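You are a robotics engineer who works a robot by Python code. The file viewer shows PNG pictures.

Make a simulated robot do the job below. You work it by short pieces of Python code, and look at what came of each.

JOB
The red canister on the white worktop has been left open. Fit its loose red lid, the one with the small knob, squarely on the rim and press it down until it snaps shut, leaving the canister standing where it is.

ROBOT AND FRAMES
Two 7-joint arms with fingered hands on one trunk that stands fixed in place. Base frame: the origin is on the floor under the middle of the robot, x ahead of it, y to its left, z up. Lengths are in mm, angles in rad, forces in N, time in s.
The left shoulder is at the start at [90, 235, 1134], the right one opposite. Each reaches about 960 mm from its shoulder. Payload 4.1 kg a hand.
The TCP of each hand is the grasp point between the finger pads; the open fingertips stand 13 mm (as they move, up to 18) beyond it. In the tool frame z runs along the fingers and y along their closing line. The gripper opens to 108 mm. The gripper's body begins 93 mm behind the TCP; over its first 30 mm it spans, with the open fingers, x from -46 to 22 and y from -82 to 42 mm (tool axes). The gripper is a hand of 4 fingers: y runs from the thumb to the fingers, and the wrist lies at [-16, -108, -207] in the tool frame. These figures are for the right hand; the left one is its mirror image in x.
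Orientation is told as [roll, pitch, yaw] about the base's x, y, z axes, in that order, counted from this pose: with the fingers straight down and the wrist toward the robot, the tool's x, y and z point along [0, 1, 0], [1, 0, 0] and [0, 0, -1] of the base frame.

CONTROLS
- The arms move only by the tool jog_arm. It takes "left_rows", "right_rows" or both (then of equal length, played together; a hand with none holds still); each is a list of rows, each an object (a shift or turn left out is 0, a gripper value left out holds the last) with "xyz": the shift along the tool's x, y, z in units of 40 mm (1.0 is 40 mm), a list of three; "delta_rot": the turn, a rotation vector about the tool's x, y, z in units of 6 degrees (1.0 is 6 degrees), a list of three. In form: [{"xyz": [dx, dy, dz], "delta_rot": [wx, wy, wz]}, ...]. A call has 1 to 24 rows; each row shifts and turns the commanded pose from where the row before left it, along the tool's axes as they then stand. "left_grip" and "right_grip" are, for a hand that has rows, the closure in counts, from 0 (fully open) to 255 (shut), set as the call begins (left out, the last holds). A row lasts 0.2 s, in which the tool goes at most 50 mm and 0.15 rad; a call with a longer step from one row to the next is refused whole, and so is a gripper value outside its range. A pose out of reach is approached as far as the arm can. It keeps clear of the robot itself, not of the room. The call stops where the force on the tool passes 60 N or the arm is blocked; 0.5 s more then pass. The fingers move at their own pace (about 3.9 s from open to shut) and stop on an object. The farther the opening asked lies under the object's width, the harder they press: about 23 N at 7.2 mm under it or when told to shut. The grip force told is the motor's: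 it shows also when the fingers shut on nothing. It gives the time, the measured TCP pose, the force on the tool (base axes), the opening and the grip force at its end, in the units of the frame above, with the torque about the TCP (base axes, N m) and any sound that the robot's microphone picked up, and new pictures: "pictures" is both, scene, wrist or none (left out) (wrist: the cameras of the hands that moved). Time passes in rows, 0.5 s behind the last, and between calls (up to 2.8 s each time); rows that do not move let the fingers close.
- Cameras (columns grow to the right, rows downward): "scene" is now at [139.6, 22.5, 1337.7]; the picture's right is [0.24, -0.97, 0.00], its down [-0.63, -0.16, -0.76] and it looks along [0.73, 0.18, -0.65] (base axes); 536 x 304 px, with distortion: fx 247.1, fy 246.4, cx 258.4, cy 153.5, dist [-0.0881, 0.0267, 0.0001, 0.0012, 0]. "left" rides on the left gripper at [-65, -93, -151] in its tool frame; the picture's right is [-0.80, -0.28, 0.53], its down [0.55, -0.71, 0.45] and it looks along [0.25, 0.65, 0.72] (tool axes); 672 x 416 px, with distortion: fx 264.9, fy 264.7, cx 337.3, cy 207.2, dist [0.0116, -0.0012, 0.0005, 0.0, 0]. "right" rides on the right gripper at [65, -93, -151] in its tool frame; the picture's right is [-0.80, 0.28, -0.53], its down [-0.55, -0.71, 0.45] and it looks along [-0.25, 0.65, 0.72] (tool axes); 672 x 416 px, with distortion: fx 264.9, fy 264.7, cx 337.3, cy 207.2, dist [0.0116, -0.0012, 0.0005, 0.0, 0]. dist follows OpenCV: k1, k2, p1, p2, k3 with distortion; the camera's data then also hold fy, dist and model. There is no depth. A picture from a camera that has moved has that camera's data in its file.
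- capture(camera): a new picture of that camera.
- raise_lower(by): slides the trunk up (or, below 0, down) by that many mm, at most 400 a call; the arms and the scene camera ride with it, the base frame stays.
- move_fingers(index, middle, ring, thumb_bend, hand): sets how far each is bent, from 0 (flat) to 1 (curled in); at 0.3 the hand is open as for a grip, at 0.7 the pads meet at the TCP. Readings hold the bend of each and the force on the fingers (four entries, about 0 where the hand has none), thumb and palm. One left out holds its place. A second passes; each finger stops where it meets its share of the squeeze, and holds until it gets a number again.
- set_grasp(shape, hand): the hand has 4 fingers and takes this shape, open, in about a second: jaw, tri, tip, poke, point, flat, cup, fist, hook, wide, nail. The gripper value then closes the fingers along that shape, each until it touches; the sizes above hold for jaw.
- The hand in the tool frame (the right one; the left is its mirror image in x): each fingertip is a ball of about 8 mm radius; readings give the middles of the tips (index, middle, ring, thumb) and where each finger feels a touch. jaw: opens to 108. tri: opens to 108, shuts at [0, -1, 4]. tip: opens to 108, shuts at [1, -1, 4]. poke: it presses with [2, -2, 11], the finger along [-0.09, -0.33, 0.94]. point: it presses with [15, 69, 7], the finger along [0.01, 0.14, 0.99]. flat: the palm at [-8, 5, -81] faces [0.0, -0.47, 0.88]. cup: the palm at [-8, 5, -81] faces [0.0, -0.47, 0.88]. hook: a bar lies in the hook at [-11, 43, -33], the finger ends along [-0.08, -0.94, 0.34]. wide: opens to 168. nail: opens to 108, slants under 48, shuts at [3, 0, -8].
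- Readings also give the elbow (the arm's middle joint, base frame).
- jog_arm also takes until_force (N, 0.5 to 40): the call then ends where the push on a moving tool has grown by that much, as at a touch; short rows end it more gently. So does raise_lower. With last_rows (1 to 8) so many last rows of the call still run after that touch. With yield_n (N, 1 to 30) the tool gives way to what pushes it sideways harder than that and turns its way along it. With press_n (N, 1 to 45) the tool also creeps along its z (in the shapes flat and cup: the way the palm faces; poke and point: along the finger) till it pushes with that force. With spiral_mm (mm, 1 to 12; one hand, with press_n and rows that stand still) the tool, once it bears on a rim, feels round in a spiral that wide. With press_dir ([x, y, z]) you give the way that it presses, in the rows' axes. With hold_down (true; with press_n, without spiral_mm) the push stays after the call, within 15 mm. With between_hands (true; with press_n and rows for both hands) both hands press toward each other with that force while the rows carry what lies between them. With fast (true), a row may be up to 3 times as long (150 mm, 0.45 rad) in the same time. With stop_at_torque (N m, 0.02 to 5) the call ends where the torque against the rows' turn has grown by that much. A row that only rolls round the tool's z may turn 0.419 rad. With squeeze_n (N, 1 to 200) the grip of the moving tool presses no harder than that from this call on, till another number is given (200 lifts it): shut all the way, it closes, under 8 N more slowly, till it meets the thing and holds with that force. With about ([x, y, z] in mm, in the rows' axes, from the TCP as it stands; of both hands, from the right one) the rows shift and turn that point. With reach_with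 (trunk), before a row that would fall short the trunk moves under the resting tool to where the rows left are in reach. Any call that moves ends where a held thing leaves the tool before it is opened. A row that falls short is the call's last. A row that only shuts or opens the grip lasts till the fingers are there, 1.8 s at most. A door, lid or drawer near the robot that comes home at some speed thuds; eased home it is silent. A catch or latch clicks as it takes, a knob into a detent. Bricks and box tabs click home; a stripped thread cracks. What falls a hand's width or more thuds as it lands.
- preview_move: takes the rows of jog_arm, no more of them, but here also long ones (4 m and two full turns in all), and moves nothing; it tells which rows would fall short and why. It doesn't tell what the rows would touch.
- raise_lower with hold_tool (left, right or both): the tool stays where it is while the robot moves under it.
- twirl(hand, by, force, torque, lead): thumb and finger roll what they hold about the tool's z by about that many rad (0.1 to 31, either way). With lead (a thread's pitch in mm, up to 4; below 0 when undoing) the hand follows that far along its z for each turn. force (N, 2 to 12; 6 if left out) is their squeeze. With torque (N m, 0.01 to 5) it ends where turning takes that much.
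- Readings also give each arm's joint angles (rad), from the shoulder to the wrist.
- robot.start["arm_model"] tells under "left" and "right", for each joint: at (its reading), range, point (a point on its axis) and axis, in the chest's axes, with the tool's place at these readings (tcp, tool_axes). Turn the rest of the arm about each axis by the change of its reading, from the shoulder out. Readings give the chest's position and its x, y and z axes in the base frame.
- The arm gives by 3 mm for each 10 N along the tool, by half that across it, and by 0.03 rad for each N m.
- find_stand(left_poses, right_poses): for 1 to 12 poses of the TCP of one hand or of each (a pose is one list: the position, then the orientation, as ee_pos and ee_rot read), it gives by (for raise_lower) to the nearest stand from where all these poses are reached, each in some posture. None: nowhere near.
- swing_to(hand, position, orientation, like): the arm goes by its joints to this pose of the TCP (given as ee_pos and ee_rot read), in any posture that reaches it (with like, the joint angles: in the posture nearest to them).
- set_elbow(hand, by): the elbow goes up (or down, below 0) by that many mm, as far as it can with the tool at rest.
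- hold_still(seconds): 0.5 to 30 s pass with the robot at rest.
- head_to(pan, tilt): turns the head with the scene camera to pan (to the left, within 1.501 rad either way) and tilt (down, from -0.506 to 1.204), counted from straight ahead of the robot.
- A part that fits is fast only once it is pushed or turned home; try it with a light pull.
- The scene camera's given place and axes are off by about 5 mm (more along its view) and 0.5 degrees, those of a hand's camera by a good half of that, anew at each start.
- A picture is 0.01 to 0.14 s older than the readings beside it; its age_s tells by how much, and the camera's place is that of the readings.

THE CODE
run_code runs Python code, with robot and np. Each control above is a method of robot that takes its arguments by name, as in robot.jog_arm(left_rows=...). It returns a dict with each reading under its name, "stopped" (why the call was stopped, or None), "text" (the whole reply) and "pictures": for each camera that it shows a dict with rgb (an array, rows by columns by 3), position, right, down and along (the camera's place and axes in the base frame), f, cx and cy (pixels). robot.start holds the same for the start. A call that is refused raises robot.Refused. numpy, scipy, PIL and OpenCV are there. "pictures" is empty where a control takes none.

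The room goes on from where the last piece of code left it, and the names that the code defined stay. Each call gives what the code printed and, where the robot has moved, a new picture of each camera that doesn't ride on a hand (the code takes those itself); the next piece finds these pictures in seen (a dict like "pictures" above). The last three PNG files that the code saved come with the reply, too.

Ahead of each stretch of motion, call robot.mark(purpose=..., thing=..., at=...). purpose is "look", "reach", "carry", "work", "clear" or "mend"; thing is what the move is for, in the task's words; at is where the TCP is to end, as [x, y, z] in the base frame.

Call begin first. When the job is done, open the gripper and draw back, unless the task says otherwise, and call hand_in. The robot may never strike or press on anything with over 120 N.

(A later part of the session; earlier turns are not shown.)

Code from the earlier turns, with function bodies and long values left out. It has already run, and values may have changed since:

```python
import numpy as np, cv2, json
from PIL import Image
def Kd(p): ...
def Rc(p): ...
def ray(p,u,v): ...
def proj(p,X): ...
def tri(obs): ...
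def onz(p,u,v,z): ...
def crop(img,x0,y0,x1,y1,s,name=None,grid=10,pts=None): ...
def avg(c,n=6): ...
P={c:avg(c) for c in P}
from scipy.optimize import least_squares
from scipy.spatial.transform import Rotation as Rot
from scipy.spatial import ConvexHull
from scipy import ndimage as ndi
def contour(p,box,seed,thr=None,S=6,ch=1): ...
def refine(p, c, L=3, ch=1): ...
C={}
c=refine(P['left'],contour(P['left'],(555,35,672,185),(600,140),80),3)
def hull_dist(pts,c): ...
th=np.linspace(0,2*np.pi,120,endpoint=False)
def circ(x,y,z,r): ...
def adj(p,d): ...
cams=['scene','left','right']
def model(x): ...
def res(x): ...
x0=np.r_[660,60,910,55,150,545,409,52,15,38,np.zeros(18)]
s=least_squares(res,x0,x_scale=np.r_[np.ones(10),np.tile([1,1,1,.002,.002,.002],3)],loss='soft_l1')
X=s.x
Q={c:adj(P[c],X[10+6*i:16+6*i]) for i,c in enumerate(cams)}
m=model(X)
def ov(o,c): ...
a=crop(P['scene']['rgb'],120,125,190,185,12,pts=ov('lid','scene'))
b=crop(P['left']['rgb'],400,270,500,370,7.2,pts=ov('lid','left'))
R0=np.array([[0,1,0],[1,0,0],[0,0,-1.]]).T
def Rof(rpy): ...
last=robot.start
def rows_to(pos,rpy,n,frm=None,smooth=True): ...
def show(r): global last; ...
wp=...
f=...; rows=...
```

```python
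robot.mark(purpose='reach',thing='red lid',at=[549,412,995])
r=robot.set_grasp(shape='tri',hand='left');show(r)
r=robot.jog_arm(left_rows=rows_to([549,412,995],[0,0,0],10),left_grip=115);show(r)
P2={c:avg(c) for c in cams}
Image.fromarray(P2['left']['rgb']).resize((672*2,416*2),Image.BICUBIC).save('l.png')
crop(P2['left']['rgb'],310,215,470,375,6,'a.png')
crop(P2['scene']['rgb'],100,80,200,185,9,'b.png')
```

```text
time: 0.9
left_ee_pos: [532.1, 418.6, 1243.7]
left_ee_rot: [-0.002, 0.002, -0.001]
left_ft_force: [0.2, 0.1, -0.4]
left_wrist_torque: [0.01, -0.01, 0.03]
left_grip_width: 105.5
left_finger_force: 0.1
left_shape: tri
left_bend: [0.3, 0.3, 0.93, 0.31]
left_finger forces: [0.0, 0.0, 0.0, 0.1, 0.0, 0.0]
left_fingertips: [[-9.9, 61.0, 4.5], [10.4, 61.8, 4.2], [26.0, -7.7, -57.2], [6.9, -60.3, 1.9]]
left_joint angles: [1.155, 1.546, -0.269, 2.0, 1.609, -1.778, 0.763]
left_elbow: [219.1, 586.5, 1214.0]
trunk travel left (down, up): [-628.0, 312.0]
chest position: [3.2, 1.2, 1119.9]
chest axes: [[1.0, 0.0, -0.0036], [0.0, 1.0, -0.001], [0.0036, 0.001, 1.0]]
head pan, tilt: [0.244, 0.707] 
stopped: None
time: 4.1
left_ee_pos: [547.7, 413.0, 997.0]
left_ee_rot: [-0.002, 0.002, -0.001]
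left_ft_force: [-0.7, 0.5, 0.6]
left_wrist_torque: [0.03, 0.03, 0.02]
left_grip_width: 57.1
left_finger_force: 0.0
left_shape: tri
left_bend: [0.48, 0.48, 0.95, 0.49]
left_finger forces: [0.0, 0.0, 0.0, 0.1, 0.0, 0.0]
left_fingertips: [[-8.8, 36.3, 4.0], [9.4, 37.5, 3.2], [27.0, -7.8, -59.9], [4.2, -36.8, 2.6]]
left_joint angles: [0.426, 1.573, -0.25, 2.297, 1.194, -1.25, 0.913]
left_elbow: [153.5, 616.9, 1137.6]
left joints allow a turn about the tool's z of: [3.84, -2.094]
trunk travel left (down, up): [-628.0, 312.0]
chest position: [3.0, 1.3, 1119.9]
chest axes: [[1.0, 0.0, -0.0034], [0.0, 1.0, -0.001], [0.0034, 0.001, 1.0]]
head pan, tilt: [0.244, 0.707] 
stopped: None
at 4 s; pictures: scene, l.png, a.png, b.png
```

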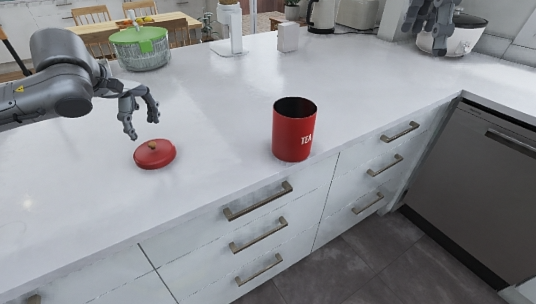

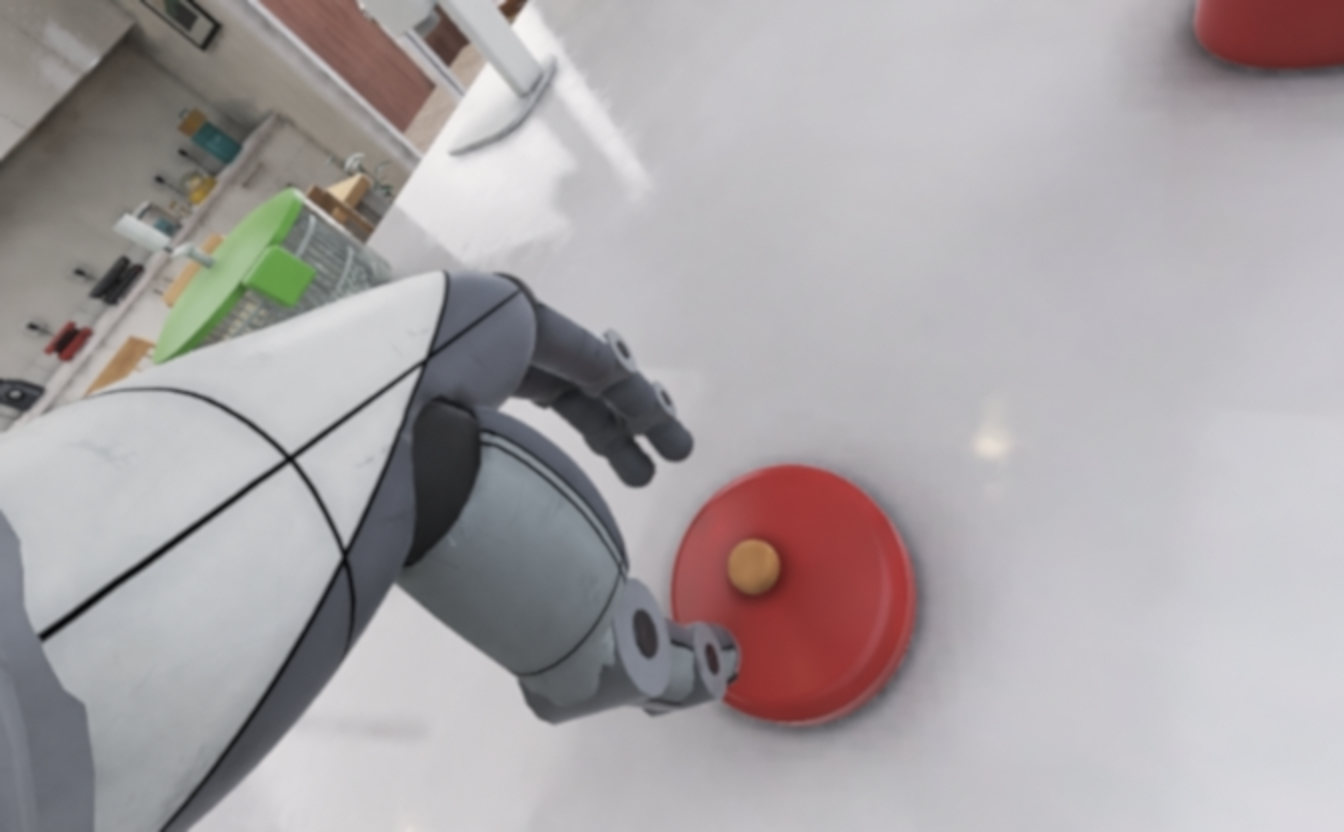

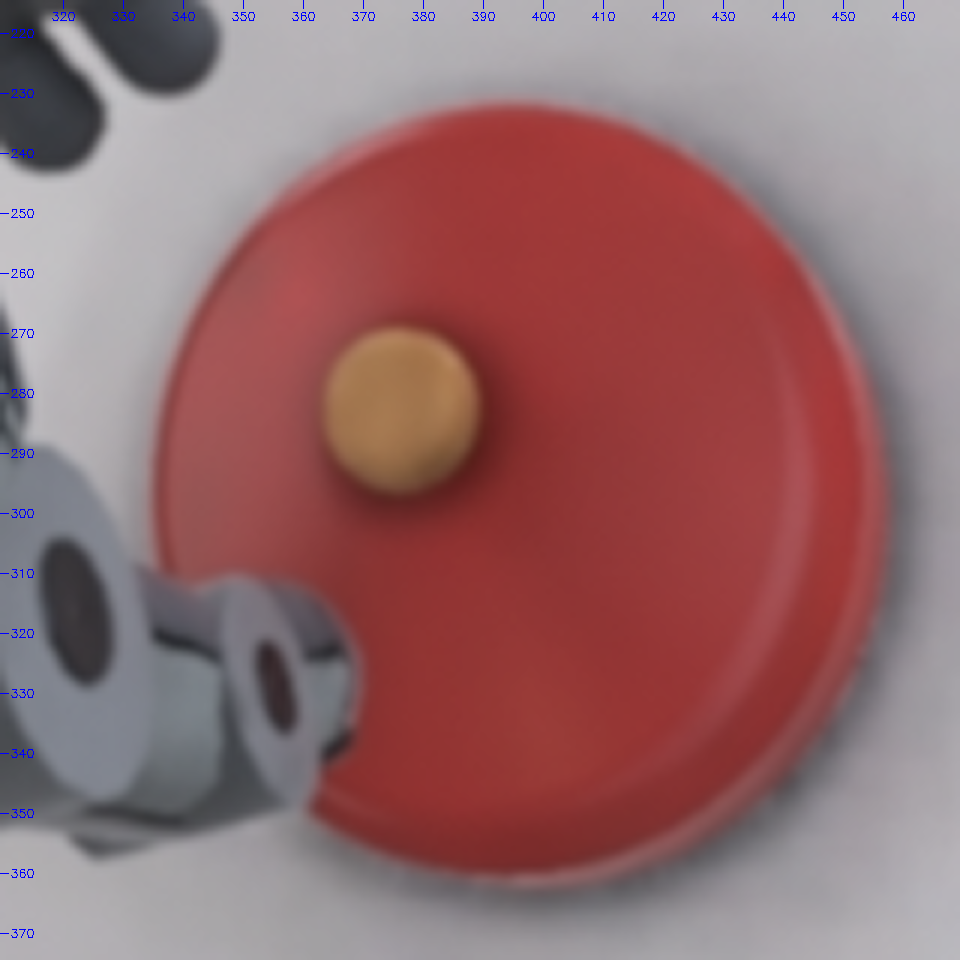

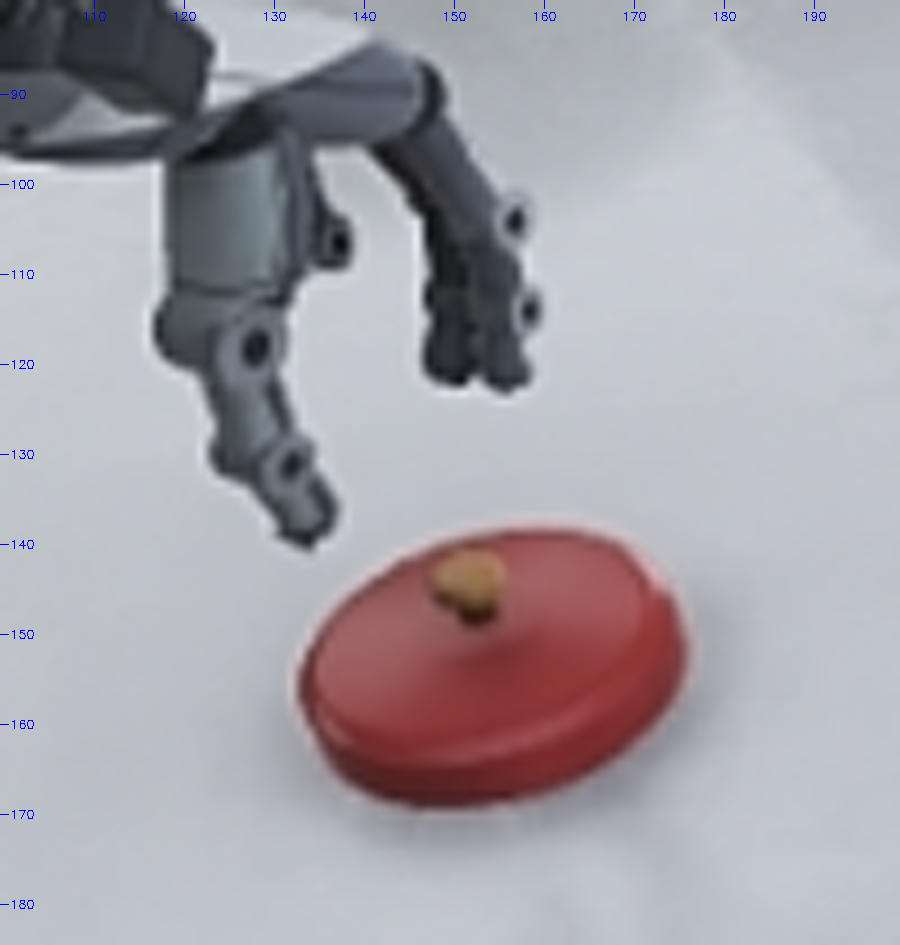

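```python
def tips(r): return np.array(r['left_ee_pos'])+np.array(r['left_fingertips'])@Rof(r['left_ee_rot']).T
rr=robot.capture(camera='left');print(rr['text'][:300])
T2=tips(last);print(T2)
print(P2['left']['position'],P2['scene']['position'])
print(proj(P2['left'],T2),proj(P2['scene'],T2))
c=refine(P2['left'],contour(P2['left'],(325,222,468,372),(420,300),0),3)
c=c[~((c[:,0]<374)&(c[:,1]>303)&(c[:,1]<354))]
C2=c
def model(x):
    cx,cy,zt,r,H,lx,ly,lr,lh,kz=x[:10]
    return {'can':np.vstack([circ(cx,cy,zt+1,r),circ(cx,cy,zt+H,r)]),
            'lid':np.vstack([circ(lx,ly,zt+.5,lr),circ(lx,ly,zt+2,lr),circ(lx,ly,zt+lh-3,lr-x[28]),circ(lx,ly,zt+lh,lr-3-x[28])])}
def res(x,v=False):
    m=model(x);out=[]
    D={c:x[10+6*i:16+6*i] for i,c in enumerate(cams)}
    Q={c:adj(P[c],D[c]) for c in cams};Q2={c:adj(P2[c],D[c]) for c in cams}
    for (o,c),pts in C.items():
        out.append(hull_dist(proj(Q[c],m[o]),pts)/0.5*np.sqrt(20/len(pts)))
    out.append(hull_dist(proj(Q2['left'],m['lid']),C2)/0.5*np.sqrt(20/len(C2)))
    k=[x[5],x[6],x[2]+x[9]]
    e=[(proj(Q['scene'],k)[0]-[151.7,143.8])/.5,(proj(Q['left'],k)[0]-[444.6,311.4])/.5,(proj(Q2['left'],k)[0]-[376.5,282.8])/.5,
       (proj(Q2['left'],T2[:2])-[[337,221.3],[317.8,234]]).ravel()/1.5,
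       (proj(Q2['scene'],T2[[0,1,3]])-[[155.7,120],[149.5,119.3],[133.6,136.3]]).ravel()/1.]
    if v: print([a.round(1) for a in e])
    out+=e
    for i,c in enumerate(cams):
        s=1 if c=='scene' else .6
        out.append(x[10+6*i:13+6*i]/(3.5*s));out.append(x[13+6*i:16+6*i]/(.006*s))
    out.append([x[28]/2])
    return np.concatenate(out)
s=least_squares(res,np.r_[X[:28],1],x_scale=np.r_[np.ones(10),np.tile([1,1,1,.002,.002,.002],3),1],loss='soft_l1')
X=s.x;np.set_printoptions(suppress=True);print(X[:10].round(1),X[28],X[10:28].reshape(3,6).round(4),s.cost);res(X,True)
print(np.sqrt(np.diag(np.linalg.inv(s.jac.T@s.jac)))[:10].round(1))
D={c:X[10+6*i:16+6*i] for i,c in enumerate(cams)};m=model(X)
q=adj(P2['left'],D['left'])
crop(P2['left']['rgb'],300,205,470,375,6,'a.png',pts=[(C2,(0,255,0)),(proj(q,m['lid']),(255,255,0)),(proj(q,T2),(0,255,255)),(proj(q,circ(X[5],X[6],X[2]+X[9],11)),(0,255,255))])
q=adj(P2['scene'],D['scene'])
crop(P2['scene']['rgb'],125,110,185,175,14,'b.png',pts=[(proj(q,m['lid']),(255,255,0)),(proj(q,T2),(0,255,255)),(proj(q,circ(X[5],X[6],X[2]+X[9],11))[::3],(0,255,255)),(proj(q,circ(X[5],X[6],X[2]+27,6))[::5],(0,255,0))])
```

```text
taken
[[ 583.98313649  404.15573005  992.945016  ]
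 [ 585.20286225  422.35608303  993.7062129 ]
 [ 540.04683086  440.12741265 1056.86136053]
 [ 510.89907001  417.23159464  994.46521037]]
[ 454.5  346.5 1147.5] [ 139.3   22.5 1337.8]
[[336.08723157 218.60086703]
 [317.19525168 229.16856575]
 [243.02920124 264.76089108]
 [351.04796294 315.72549818]] [[155.92427931 122.07423815]
 [150.01242931 120.68815833]
 [125.13567672 107.31791265]
 [134.30870152 137.58665331]]
[662.3  59.2 901.1  52.2 136.2 547.5 408.7  53.2  22.7  42.9] -0.8321241160125581 [[-4.7101 -5.0877  0.0872  0.0004  0.0009 -0.    ]
 [ 6.3693  3.0617 -1.4702 -0.0134  0.004   0.0002]
 [-0.8737 -3.0569  0.6484 -0.0001  0.0001 -0.0007]] 107.042219239295
[array([-1.1,  0. ]), array([-0.4, -0.1]), array([ 0.3, -0.1]), array([ 0.3,  0.4, -0. , -0.9]), array([-0.4,  0.7, -0.1,  0.1,  0.2, -0.3])]
[1.9 1.4 2.1 0.3 0.8 1.5 1.2 0.4 1.2 1.4]
at 4 s; pictures: a.png, b.png
```

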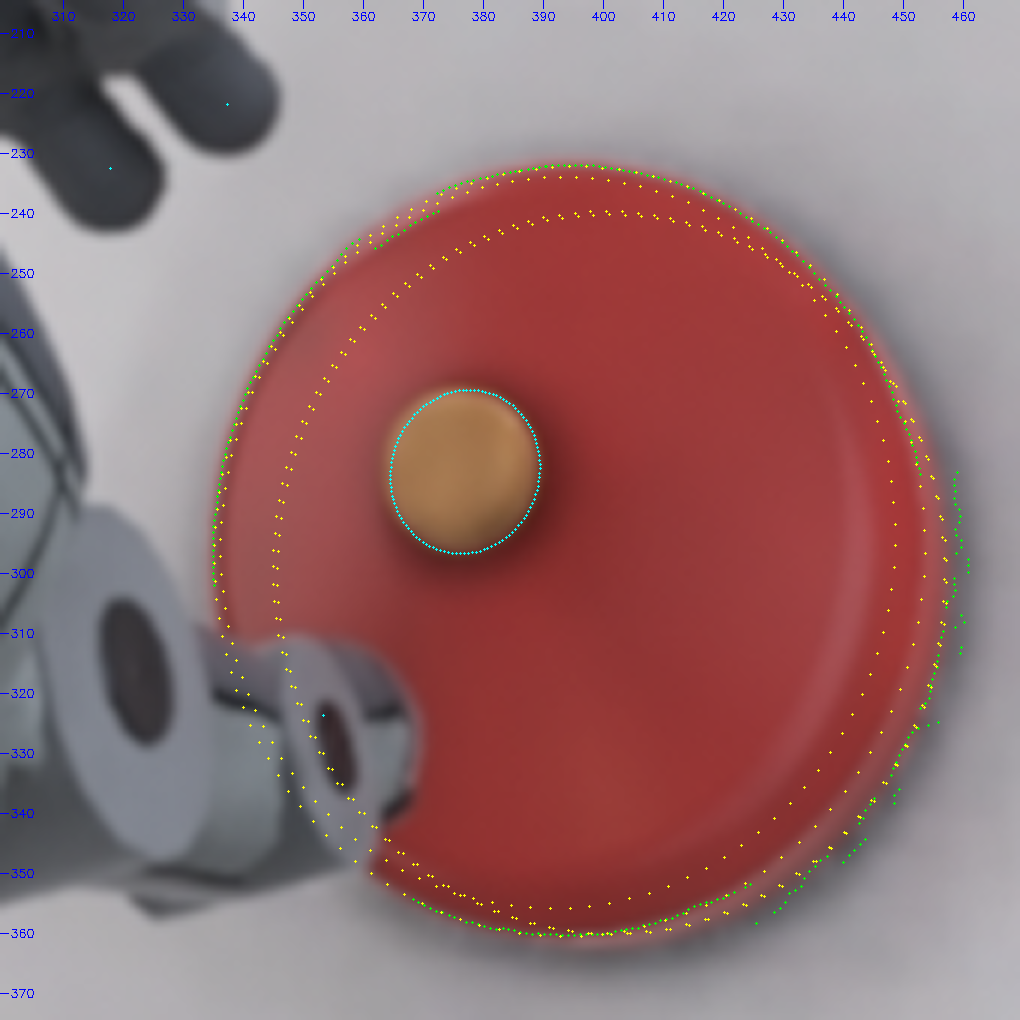

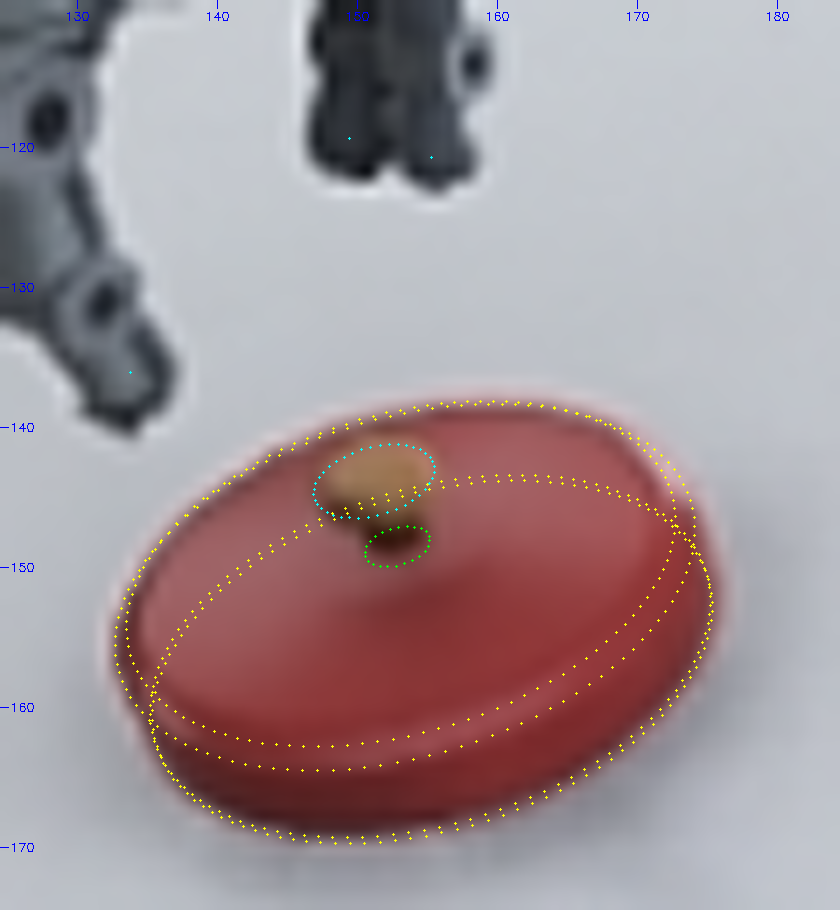

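```python
def refine2(p,c,L=4):
    im=p['rgb'].astype(float); g=im[...,0]-(im[...,1]+im[...,2])/2
    cs=ndi.gaussian_filter1d(c,3,axis=0,mode='wrap')
    t=np.roll(cs,-1,0)-np.roll(cs,1,0); t/=np.linalg.norm(t,axis=1)[:,None]
    n=np.c_[t[:,1],-t[:,0]]
    if np.mean(np.sum(n*(c-c.mean(0)),1))<0:n=-n
    s=np.arange(-L,L+.01,.1);out=[]
    for q,nn in zip(c,n):
        pts=q+s[:,None]*nn
        v=ndi.map_coordinates(g,[pts[:,1],pts[:,0]],order=1)
        bg=v[-8:].mean()
        j=np.where(v>bg+10)[0]; j=j[-1] if len(j) else len(s)//2
        fg=v[max(j-20,0)]
        i=np.where(v>(bg+fg)/2)[0]; i=i[-1] if len(i) else j
        out.append(q+s[i]*nn)
    return np.array(out)
c=refine2(P2['left'],contour(P2['left'],(325,222,468,372),(420,300),0))
C2=c[~((c[:,0]<374)&(c[:,1]>303)&(c[:,1]<356))]
C['lid','left']=refine2(P['left'],contour(P['left'],(405,270,500,362),(450,335),0))
def lidpts(x,lx,ly,z):
    lr,lh=x[7],x[8]
    return np.vstack([circ(lx,ly,z+.3,lr),circ(lx,ly,z+x[29],lr),circ(lx,ly,z+lh,lr-x[28])])
def model(x):
    cx,cy,zt,r,H,lx,ly,lr,lh,kz=x[:10]
    return {'can':np.vstack([circ(cx,cy,zt+1,r),circ(cx,cy,zt+H,r)]),'lid':lidpts(x,lx,ly,zt)}
res0=res
def resb(x,v=False): return np.r_[res0(x,v)[:-1],(x[28]-6)/2,(x[29]-13)/2]
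s=least_squares(resb,np.r_[X[:28],6,13],x_scale=np.r_[np.ones(10),np.tile([1,1,1,.002,.002,.002],3),1,1],loss='soft_l1',f_scale=2)
X=s.x;print(X[:10].round(1),X[28:],X[10:28].reshape(3,6).round(4),s.cost);resb(X,True)
print(np.sqrt(np.diag(np.linalg.inv(s.jac.T@s.jac)))[:10].round(1))
D={c:X[10+6*i:16+6*i] for i,c in enumerate(cams)};m=model(X)
q=adj(P2['left'],D['left'])
crop(P2['left']['rgb'],300,205,470,375,6,'a.png',pts=[(C2,(0,255,0)),(proj(q,m['lid']),(255,255,0)),(proj(q,T2),(0,255,255)),(proj(q,circ(X[5],X[6],X[2]+X[9],11)),(0,255,255))])
q=adj(P2['scene'],D['scene'])
crop(P2['scene']['rgb'],125,110,185,175,14,'b.png',pts=[(proj(q,m['lid']),(255,255,0)),(proj(q,T2),(0,255,255)),(proj(q,circ(X[5],X[6],X[2]+X[9],11))[::3],(0,255,255)),(proj(q,circ(X[5],X[6],X[2]+29,6))[::5],(0,255,0))])
```

```text
[660.7  61.1 904.3  51.9 135.3 548.3 409.3  56.1  19.2  37.3] [ 6.03470888 14.13676539] [[-2.3825 -3.3133  0.0729 -0.0031  0.0005  0.003 ]
 [ 4.1163  1.4585 -0.8148 -0.0086 -0.0014 -0.0008]
 [-1.1966 -0.8299  0.6651  0.0007 -0.0001 -0.    ]] 53.208093626710216
[array([-0.4,  1.1]), array([0.2, 0.1]), array([-0.3, -0.5]), array([-0.1,  0.5, -0.1, -0.9]), array([-0.1,  0.7,  0.2,  0. ,  0.3, -0.3])]
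[1.7 1.1 1.8 0.3 0.7 1.3 1.  0.3 1.8 1. ]
at 4 s; pictures: a.png, b.png
```

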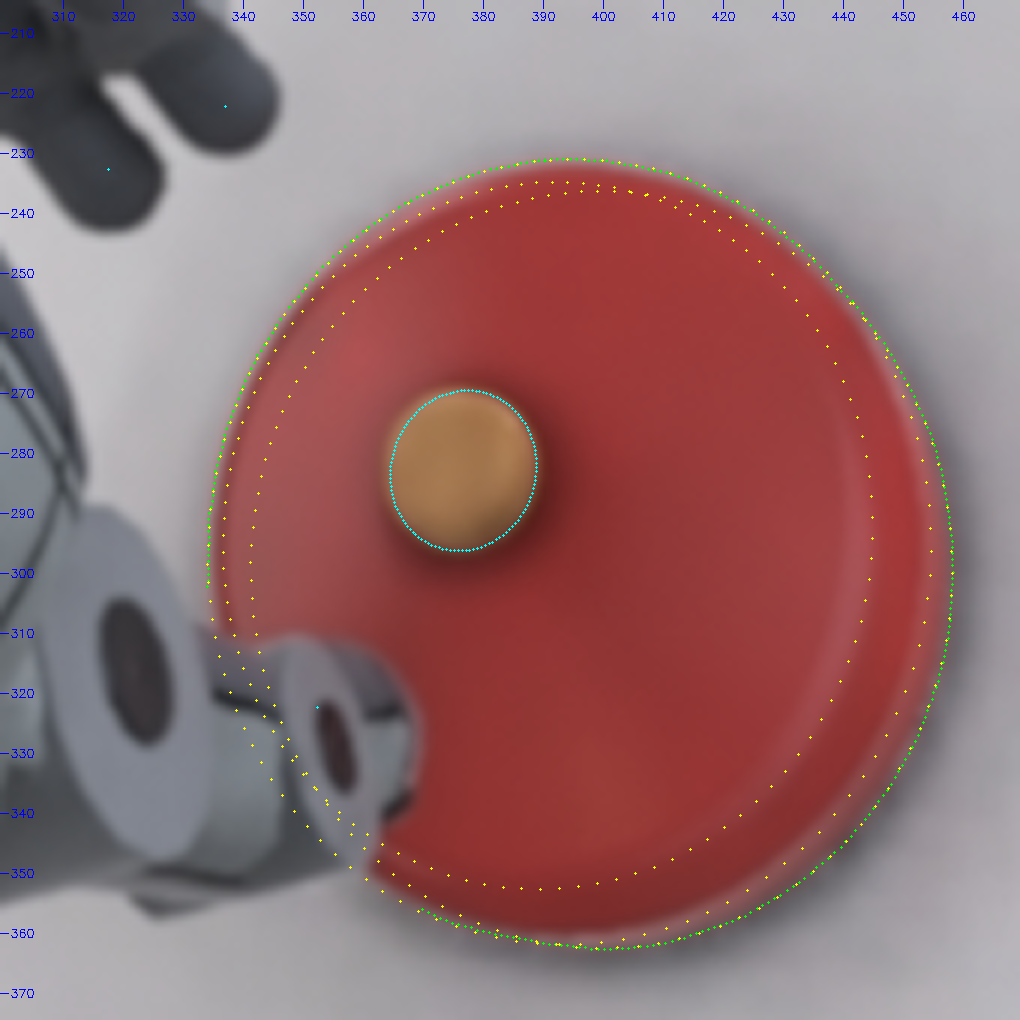

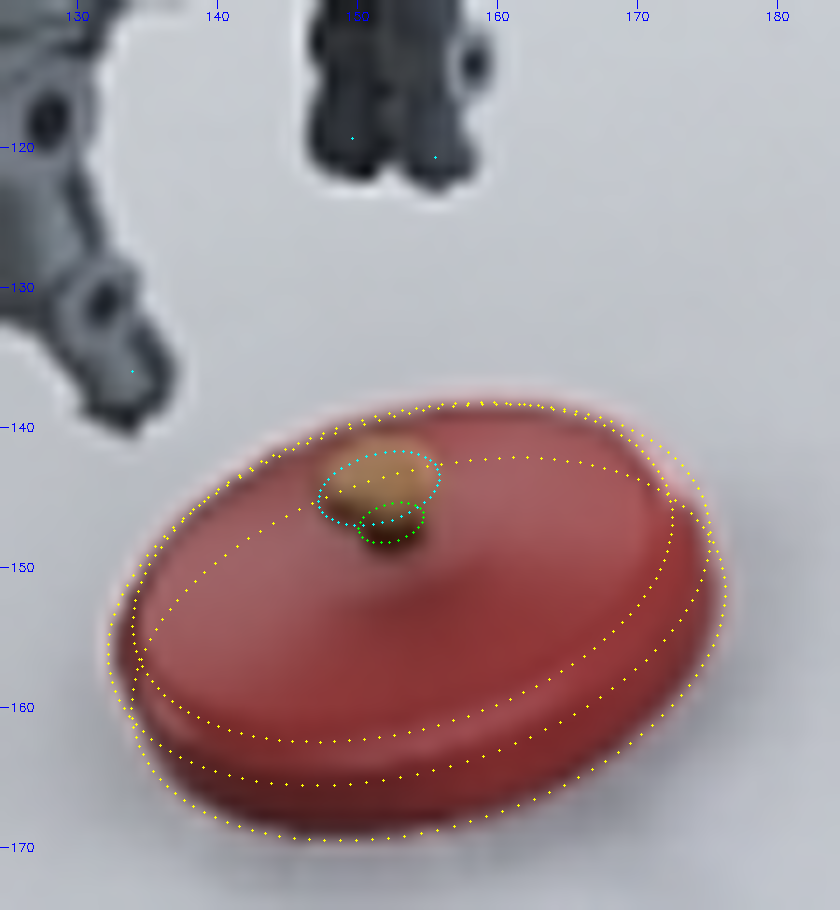

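```python
print(rr.keys())
Rs=Rof(robot.start['left_ee_rot']);mt=Rs.T@(P['left']['position']-robot.start['left_ee_pos']);mR=Rc(P['left'])@Rs
print(mt,mR)
def tcp_from(p):
    R=Rc(p).T@mR; U,_,V=np.linalg.svd(R);R=U@V
    return p['position']-R@mt, Rot.from_matrix(R@R0.T).as_euler('xyz')
print(tcp_from(P2['left']))
print(robot.preview_move(left_rows=[{'xyz':[0,0,0]}])['text'])
```

```text
dict_keys(['stopped', 'text', 'taken', 'pictures'])
[ -65.09376748  -94.03576544 -150.31222922] [[-0.7982821  -0.2806367   0.53286234]
 [ 0.54769313 -0.70625203  0.4487134 ]
 [ 0.25044867  0.64998618  0.71750146]]
(array([547.96265644, 411.12096212, 996.62736131]), array([-0.00258469,  0.00418975, -0.00089987]))
every row is in reach
left fingertips at the last pose, as now bent (base frame): [[585.0, 403.0, 992.0], [585.0, 422.0, 992.0], [540.0, 439.0, 1056.0], [511.0, 416.0, 993.0]]
at 4 s; pictures: scene
```

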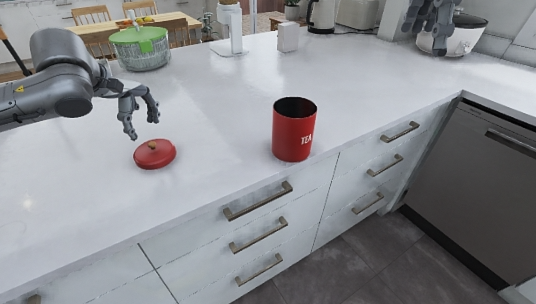

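```python
robot.mark(purpose='reach',thing='red lid',at=[547.5,409.5,944])
r=robot.jog_arm(left_rows=rows_to([547.5,409.5,944],[0,0,0],8,frm=([548.2,412,996.2],[-.001,.002,0]),smooth=False),left_grip=158,until_force=2.5);show(r)
P3={c:avg(c,4) for c in ['scene','left']}
print(tcp_from(P3['left']))
crop(P3['left']['rgb'],280,190,450,360,6,'a.png')
crop(P3['scene']['rgb'],115,105,190,180,12,'b.png')
```

```text
time: 6.7
left_ee_pos: [546.6, 410.7, 943.4]
left_ee_rot: [-0.001, -0.005, 0.0]
left_ft_force: [-1.2, -0.1, 0.6]
left_wrist_torque: [-0.04, 0.02, -0.03]
left_grip_width: 42.9
left_finger_force: 0.1
left_shape: tri
left_bend: [0.55, 0.55, 0.95, 0.53]
left_finger forces: [0.0, 0.0, 0.0, 0.1, 0.1, 0.0]
left_fingertips: [[-8.9, 27.6, 3.6], [9.9, 27.4, 4.2], [27.0, -7.8, -59.9], [2.3, -28.8, 2.6]]
left_joint angles: [0.333, 1.511, -0.3, 2.313, 1.038, -1.199, 0.946]
left_elbow: [156.6, 615.2, 1107.1]
left joints allow a turn about the tool's z of: [3.84, -1.92]
trunk travel left (down, up): [-628.0, 312.0]
chest position: [3.0, 1.3, 1119.9]
chest axes: [[1.0, 0.0, -0.0034], [0.0, 1.0, -0.0011], [0.0034, 0.0011, 1.0]]
head pan, tilt: [0.244, 0.707] 
stopped: None
(array([546.62396172, 409.26298204, 944.97466431]), array([ 0.00033246, -0.00175479, -0.00191554]))
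at 7 s; pictures: scene, a.png, b.png
```

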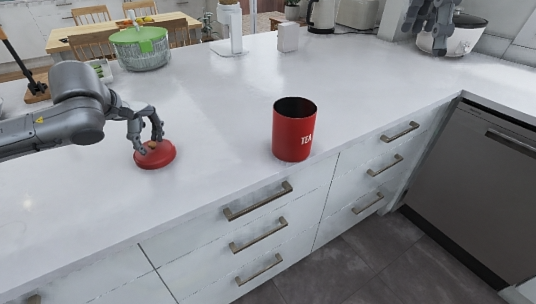

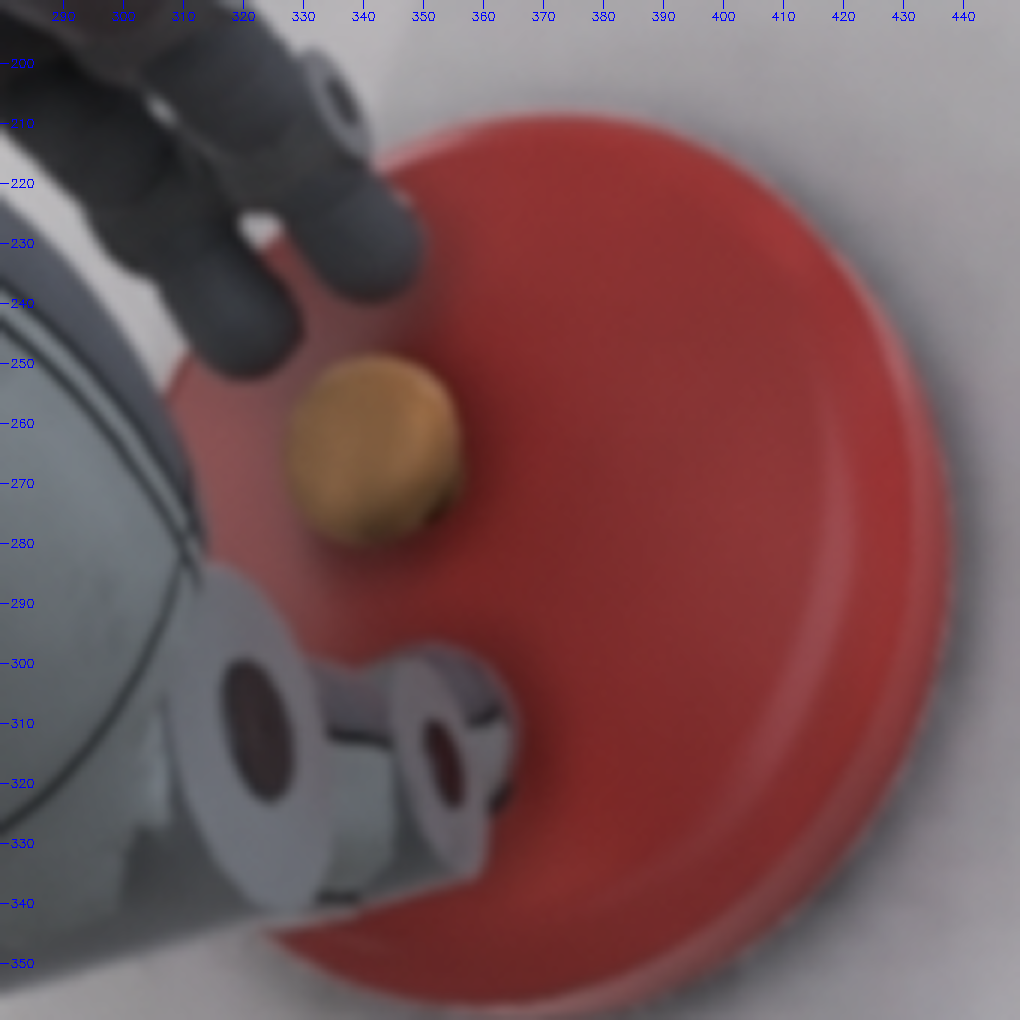

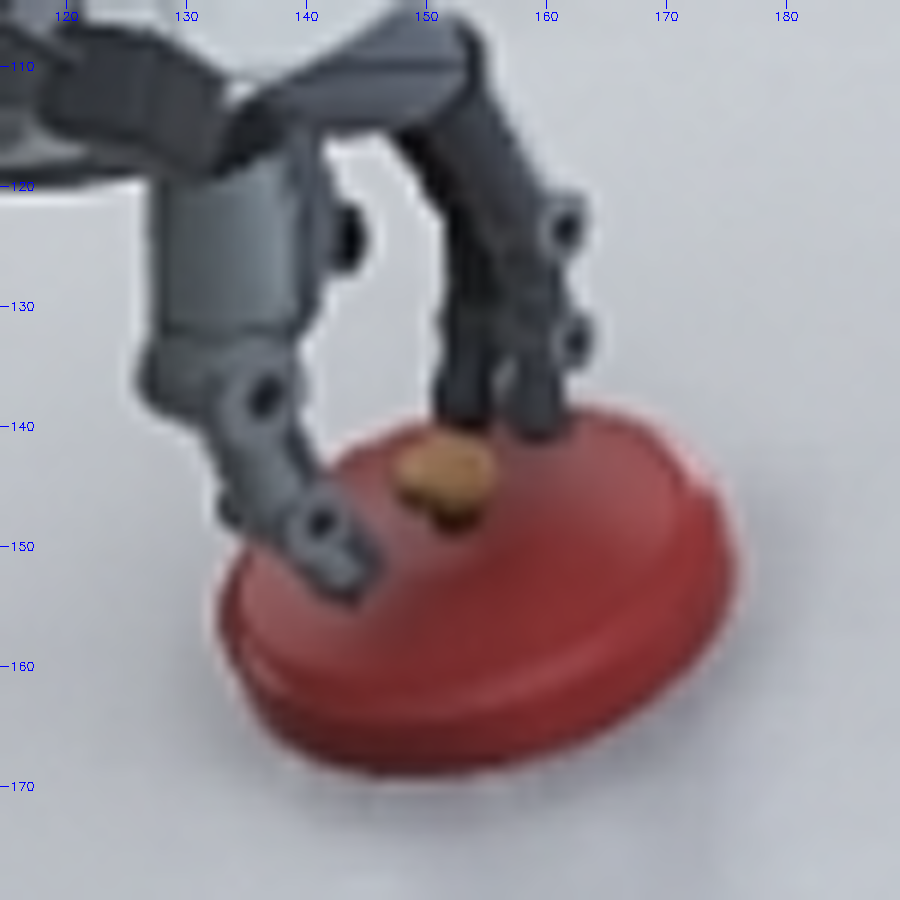

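```python
Z={'xyz':[0,0,0]}
r=robot.jog_arm(left_rows=[Z]*6,left_grip=255,squeeze_n=12);show(r)
P4={c:avg(c,4) for c in ['scene','left']}
print(tcp_from(P4['left']))
crop(P4['left']['rgb'],280,190,450,360,6,'a.png')
crop(P4['scene']['rgb'],115,105,190,180,12,'b.png')
```

```text
time: 10.0
left_ee_pos: [547.4, 410.5, 945.5]
left_ee_rot: [-0.001, -0.006, 0.0]
left_ft_force: [-0.3, 0.6, 2.1]
left_mean force: [0.04, 0.13, 0.78]
left_wrist_torque: [0.02, -0.02, 0.03]
left_grip_width: 12.1
left_finger_force: 7.6
left_shape: tri
left_bend: [0.68, 0.68, 1.0, 0.63]
left_finger forces: [4.1, 3.5, 0.1, 0.1, 6.7, 0.0]
left_fingertips: [[-9.0, 9.7, 3.3], [9.5, 10.6, 3.8], [27.0, -5.2, -71.2], [0.6, -16.8, 2.3]]
left_touch: [[-6.1, 6.3, 6.6], [6.3, 6.9, 5.9], -, [-0.2, -12.6, 5.4]]
left_joint angles: [0.335, 1.513, -0.298, 2.313, 1.038, -1.197, 0.946]
left_elbow: [152.1, 614.5, 1108.8]
left joints allow a turn about the tool's z of: [3.84, -1.92]
trunk travel left (down, up): [-628.0, 312.0]
chest position: [2.8, 1.3, 1119.9]
chest axes: [[1.0, 0.0, -0.0032], [0.0, 1.0, -0.001], [0.0032, 0.001, 1.0]]
head pan, tilt: [0.244, 0.707] 
stopped: None
(array([547.08686653, 409.64537559, 944.51295458]), array([ 0.00115966, -0.00264867, -0.00235593]))
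at 10 s; pictures: scene, a.png, b.png
```

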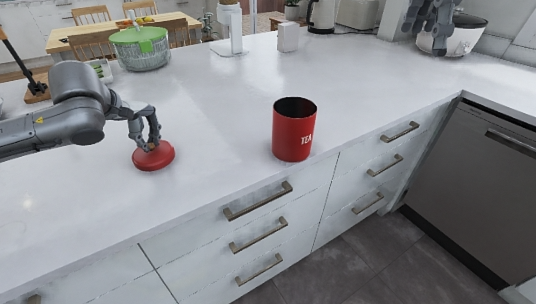

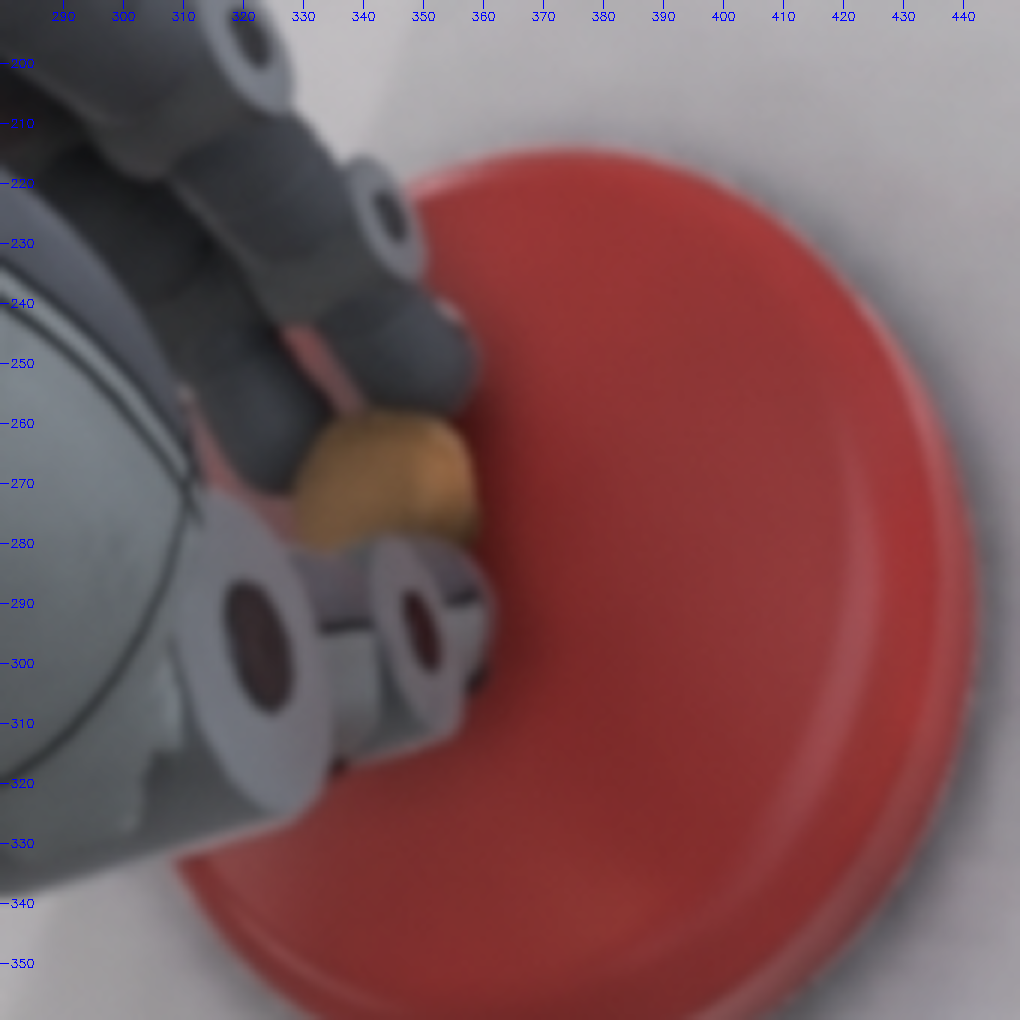

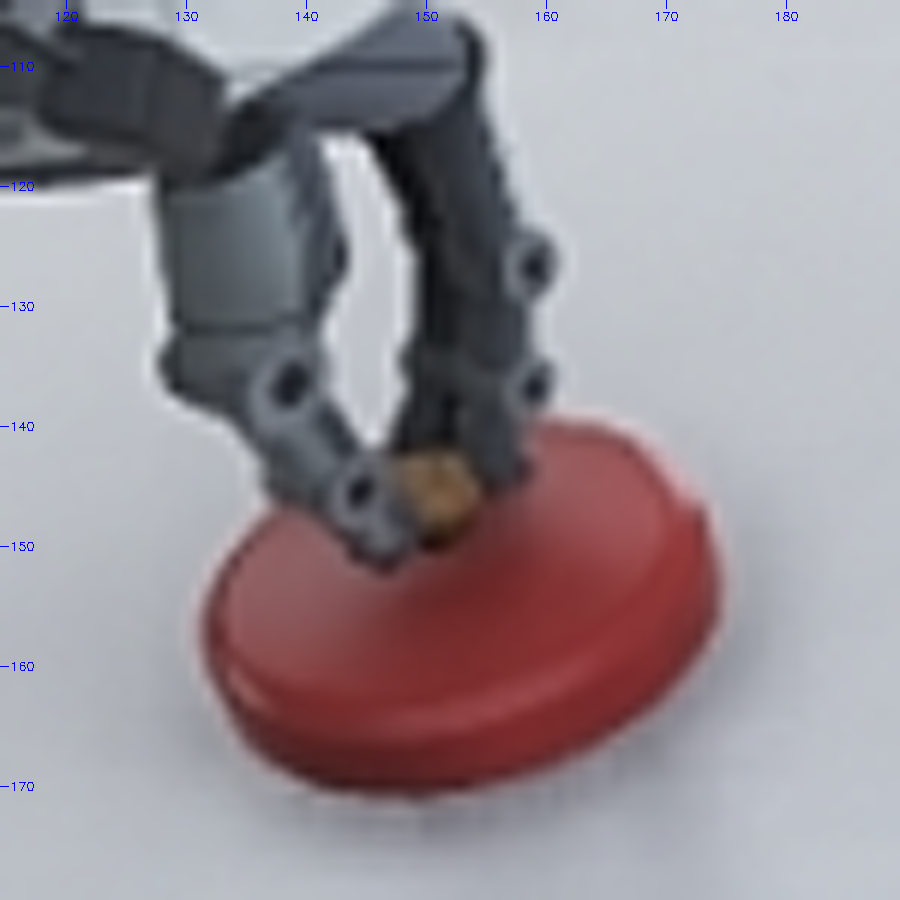

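```python
robot.mark(purpose='carry',thing='red lid',at=[662,62,1100])
r=robot.jog_arm(left_rows=[{'xyz':[0,0,-d/40]} for d in (4,8,10,10,8)]);show(r)
P5={c:avg(c,4) for c in ['scene','left']}
print(tcp_from(P5['left']))
Image.fromarray(np.hstack([crop(p['left']['rgb'],285,200,455,375,4.5) for p in (P4,P5)])).save('a.png')
crop(P5['scene']['rgb'],110,95,190,180,11,'b.png')
```

```text
time: 11.5
left_ee_pos: [547.6, 410.1, 984.3]
left_ee_rot: [-0.001, -0.005, 0.0]
left_ft_force: [0.4, 0.9, 0.0]
left_wrist_torque: [0.03, 0.01, 0.02]
left_grip_width: 10.6
left_finger_force: 11.8
left_shape: tri
left_bend: [0.67, 0.68, 1.0, 0.63]
left_finger forces: [5.6, 4.6, 0.0, 0.1, 9.5, 0.1]
left_fingertips: [[-10.3, 9.4, 4.7], [9.9, 10.6, 4.3], [27.0, -5.2, -71.2], [0.2, -16.4, 2.6]]
left_touch: [[-6.9, 6.1, 6.5], [7.2, 6.2, 4.8], -, [-0.7, -11.1, 4.5]]
left_joint angles: [0.4, 1.56, -0.257, 2.309, 1.154, -1.236, 0.929]
left_elbow: [155.2, 616.2, 1134.2]
left joints allow a turn about the tool's z of: [3.84, -1.92]
trunk travel left (down, up): [-628.0, 312.0]
chest position: [3.2, 1.3, 1119.9]
chest axes: [[1.0, 0.0, -0.0036], [0.0, 1.0, -0.0011], [0.0036, 0.0011, 1.0]]
head pan, tilt: [0.244, 0.707] 
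stopped: None
(array([547.74615875, 409.68704087, 985.43242491]), array([-0.00111352, -0.00230386, -0.00253335]))
at 11 s; pictures: scene, a.png, b.png
```

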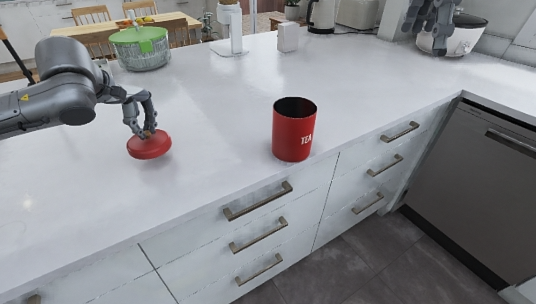

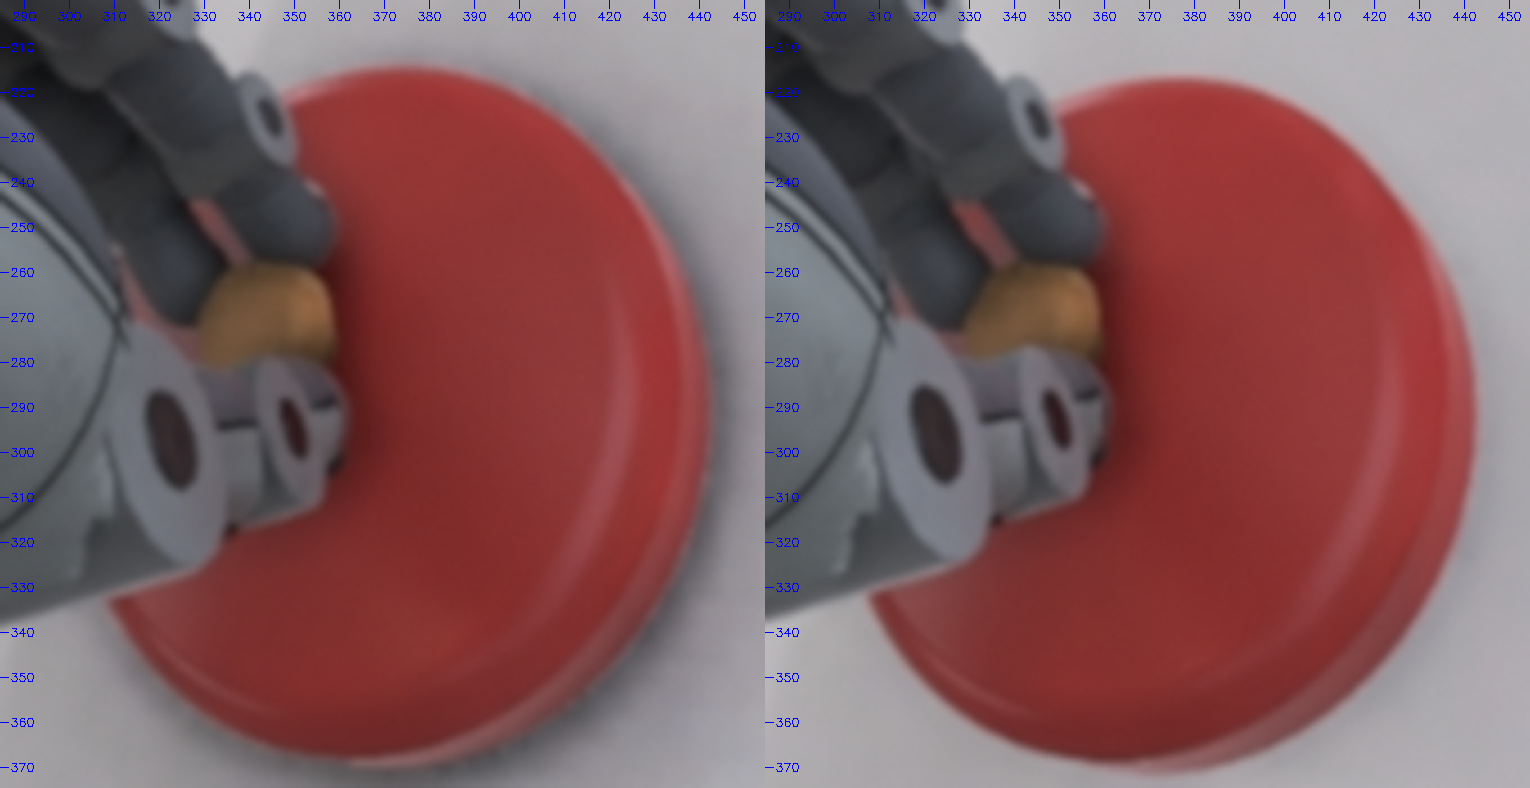

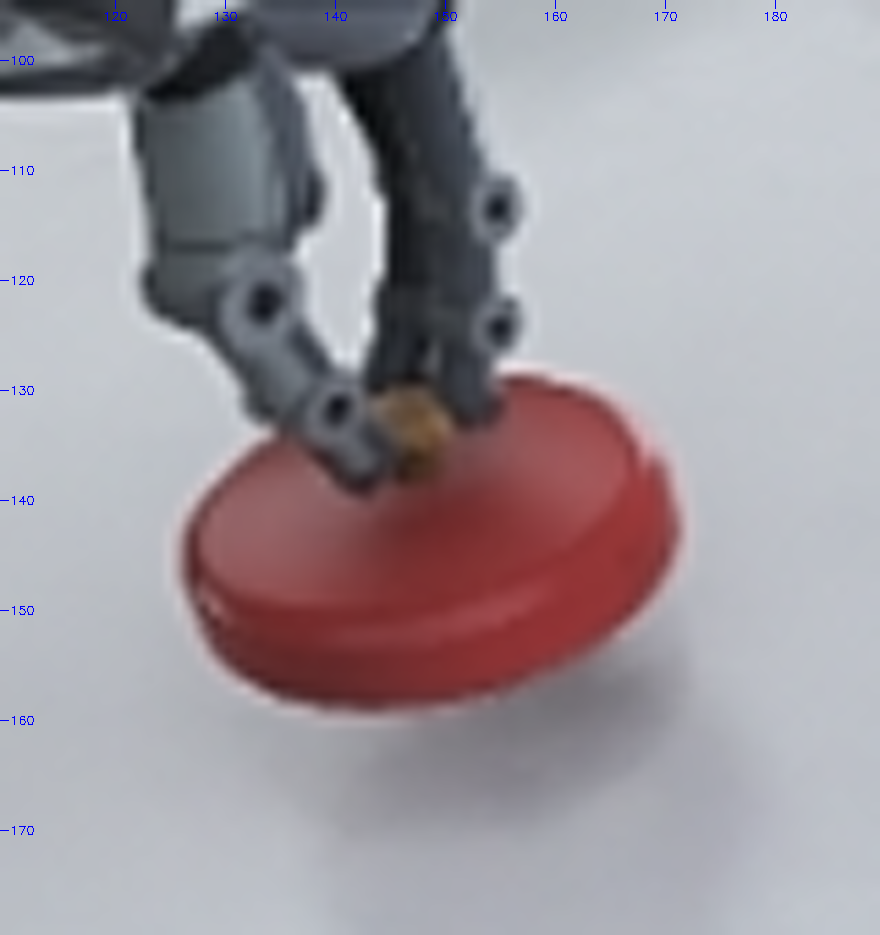

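```python
p0=np.array([547.7,409.9,985.]);p3=np.array([665,62,1100.])
p1=p0+[0,0,140];p2=p3+[-25,75,45]
t=np.linspace(0,1,19);t=.35*t+.65*(3*t**2-2*t**3)
B=((1-t)**3)[:,None]*p0+(3*(1-t)**2*t)[:,None]*p1+(3*(1-t)*t**2)[:,None]*p2+(t**3)[:,None]*p3
print(B.round());d=np.diff(B,axis=0);print(np.linalg.norm(d,axis=1).max())
R=Rof([-.001,-.002,0])
r=robot.jog_arm(left_rows=[{'xyz':(R.T@e/40).tolist()} for e in d]+[Z]);show(r)
P6={c:avg(c,5) for c in cams}
print(tcp_from(P6['left']));print({c:P6[c]['position'] for c in cams})
crop(P6['left']['rgb'],285,195,485,395,5,'a.png')
crop(P6['scene']['rgb'],245,55,345,175,8,'b.png')
crop(P6['right']['rgb'],80,90,240,260,6,'c.png')
```

```text
[[ 548.  410.  985.]
 [ 548.  409.  995.]
 [ 549.  407. 1009.]
 [ 551.  401. 1026.]
 [ 554.  391. 1043.]
 [ 559.  375. 1061.]
 [ 567.  354. 1077.]
 [ 575.  328. 1091.]
 [ 586.  297. 1103.]
 [ 597.  264. 1112.]
 [ 609.  229. 1118.]
 [ 620.  195. 1121.]
 [ 631.  164. 1121.]
 [ 640.  135. 1120.]
 [ 649.  111. 1116.]
 [ 655.   92. 1112.]
 [ 660.   78. 1108.]
 [ 663.   68. 1103.]
 [ 665.   62. 1100.]]
36.98967884647309
time: 16.5
left_ee_pos: [666.5, 62.6, 1099.0]
left_ee_rot: [-0.001, -0.006, 0.0]
left_ft_force: [-0.2, -0.5, 0.2]
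left_wrist_torque: [-0.07, 0.0, 0.03]
left_grip_width: 10.0
left_finger_force: 10.4
left_shape: tri
left_bend: [0.68, 0.68, 1.0, 0.64]
left_finger forces: [4.5, 3.2, 0.0, 0.1, 7.4, 0.0]
left_fingertips: [[-10.3, 9.4, 4.7], [9.9, 10.6, 4.3], [27.0, -5.2, -71.2], [0.2, -16.4, 2.6]]
left_touch: [[-6.2, 5.9, 5.9], [6.2, 6.7, 6.0], -, [-0.3, -11.1, 4.8]]
left_joint angles: [1.485, 0.756, -0.941, 1.929, 1.077, -1.752, 1.342]
left_elbow: [448.0, 376.9, 1173.7]
left joints allow a turn about the tool's z of: [2.618, -1.396]
trunk travel left (down, up): [-628.0, 312.0]
chest position: [6.2, -0.5, 1120.7]
chest axes: [[1.0, 0.0, -0.0046], [0.0, 1.0, 0.0002], [0.0046, -0.0002, 1.0]]
head pan, tilt: [0.244, 0.707] 
stopped: None
(array([ 664.93663377,   59.68478828, 1097.61808495]), array([ 0.00031733, -0.00328429, -0.00165647]))
{'scene': array([ 140.8,   20.8, 1337.5]), 'left': array([ 570.3,   -5.3, 1247.6]), 'right': array([ 471.7,  -58.2, 1390. ])}
at 17 s; pictures: scene, a.png, b.png, c.png
```

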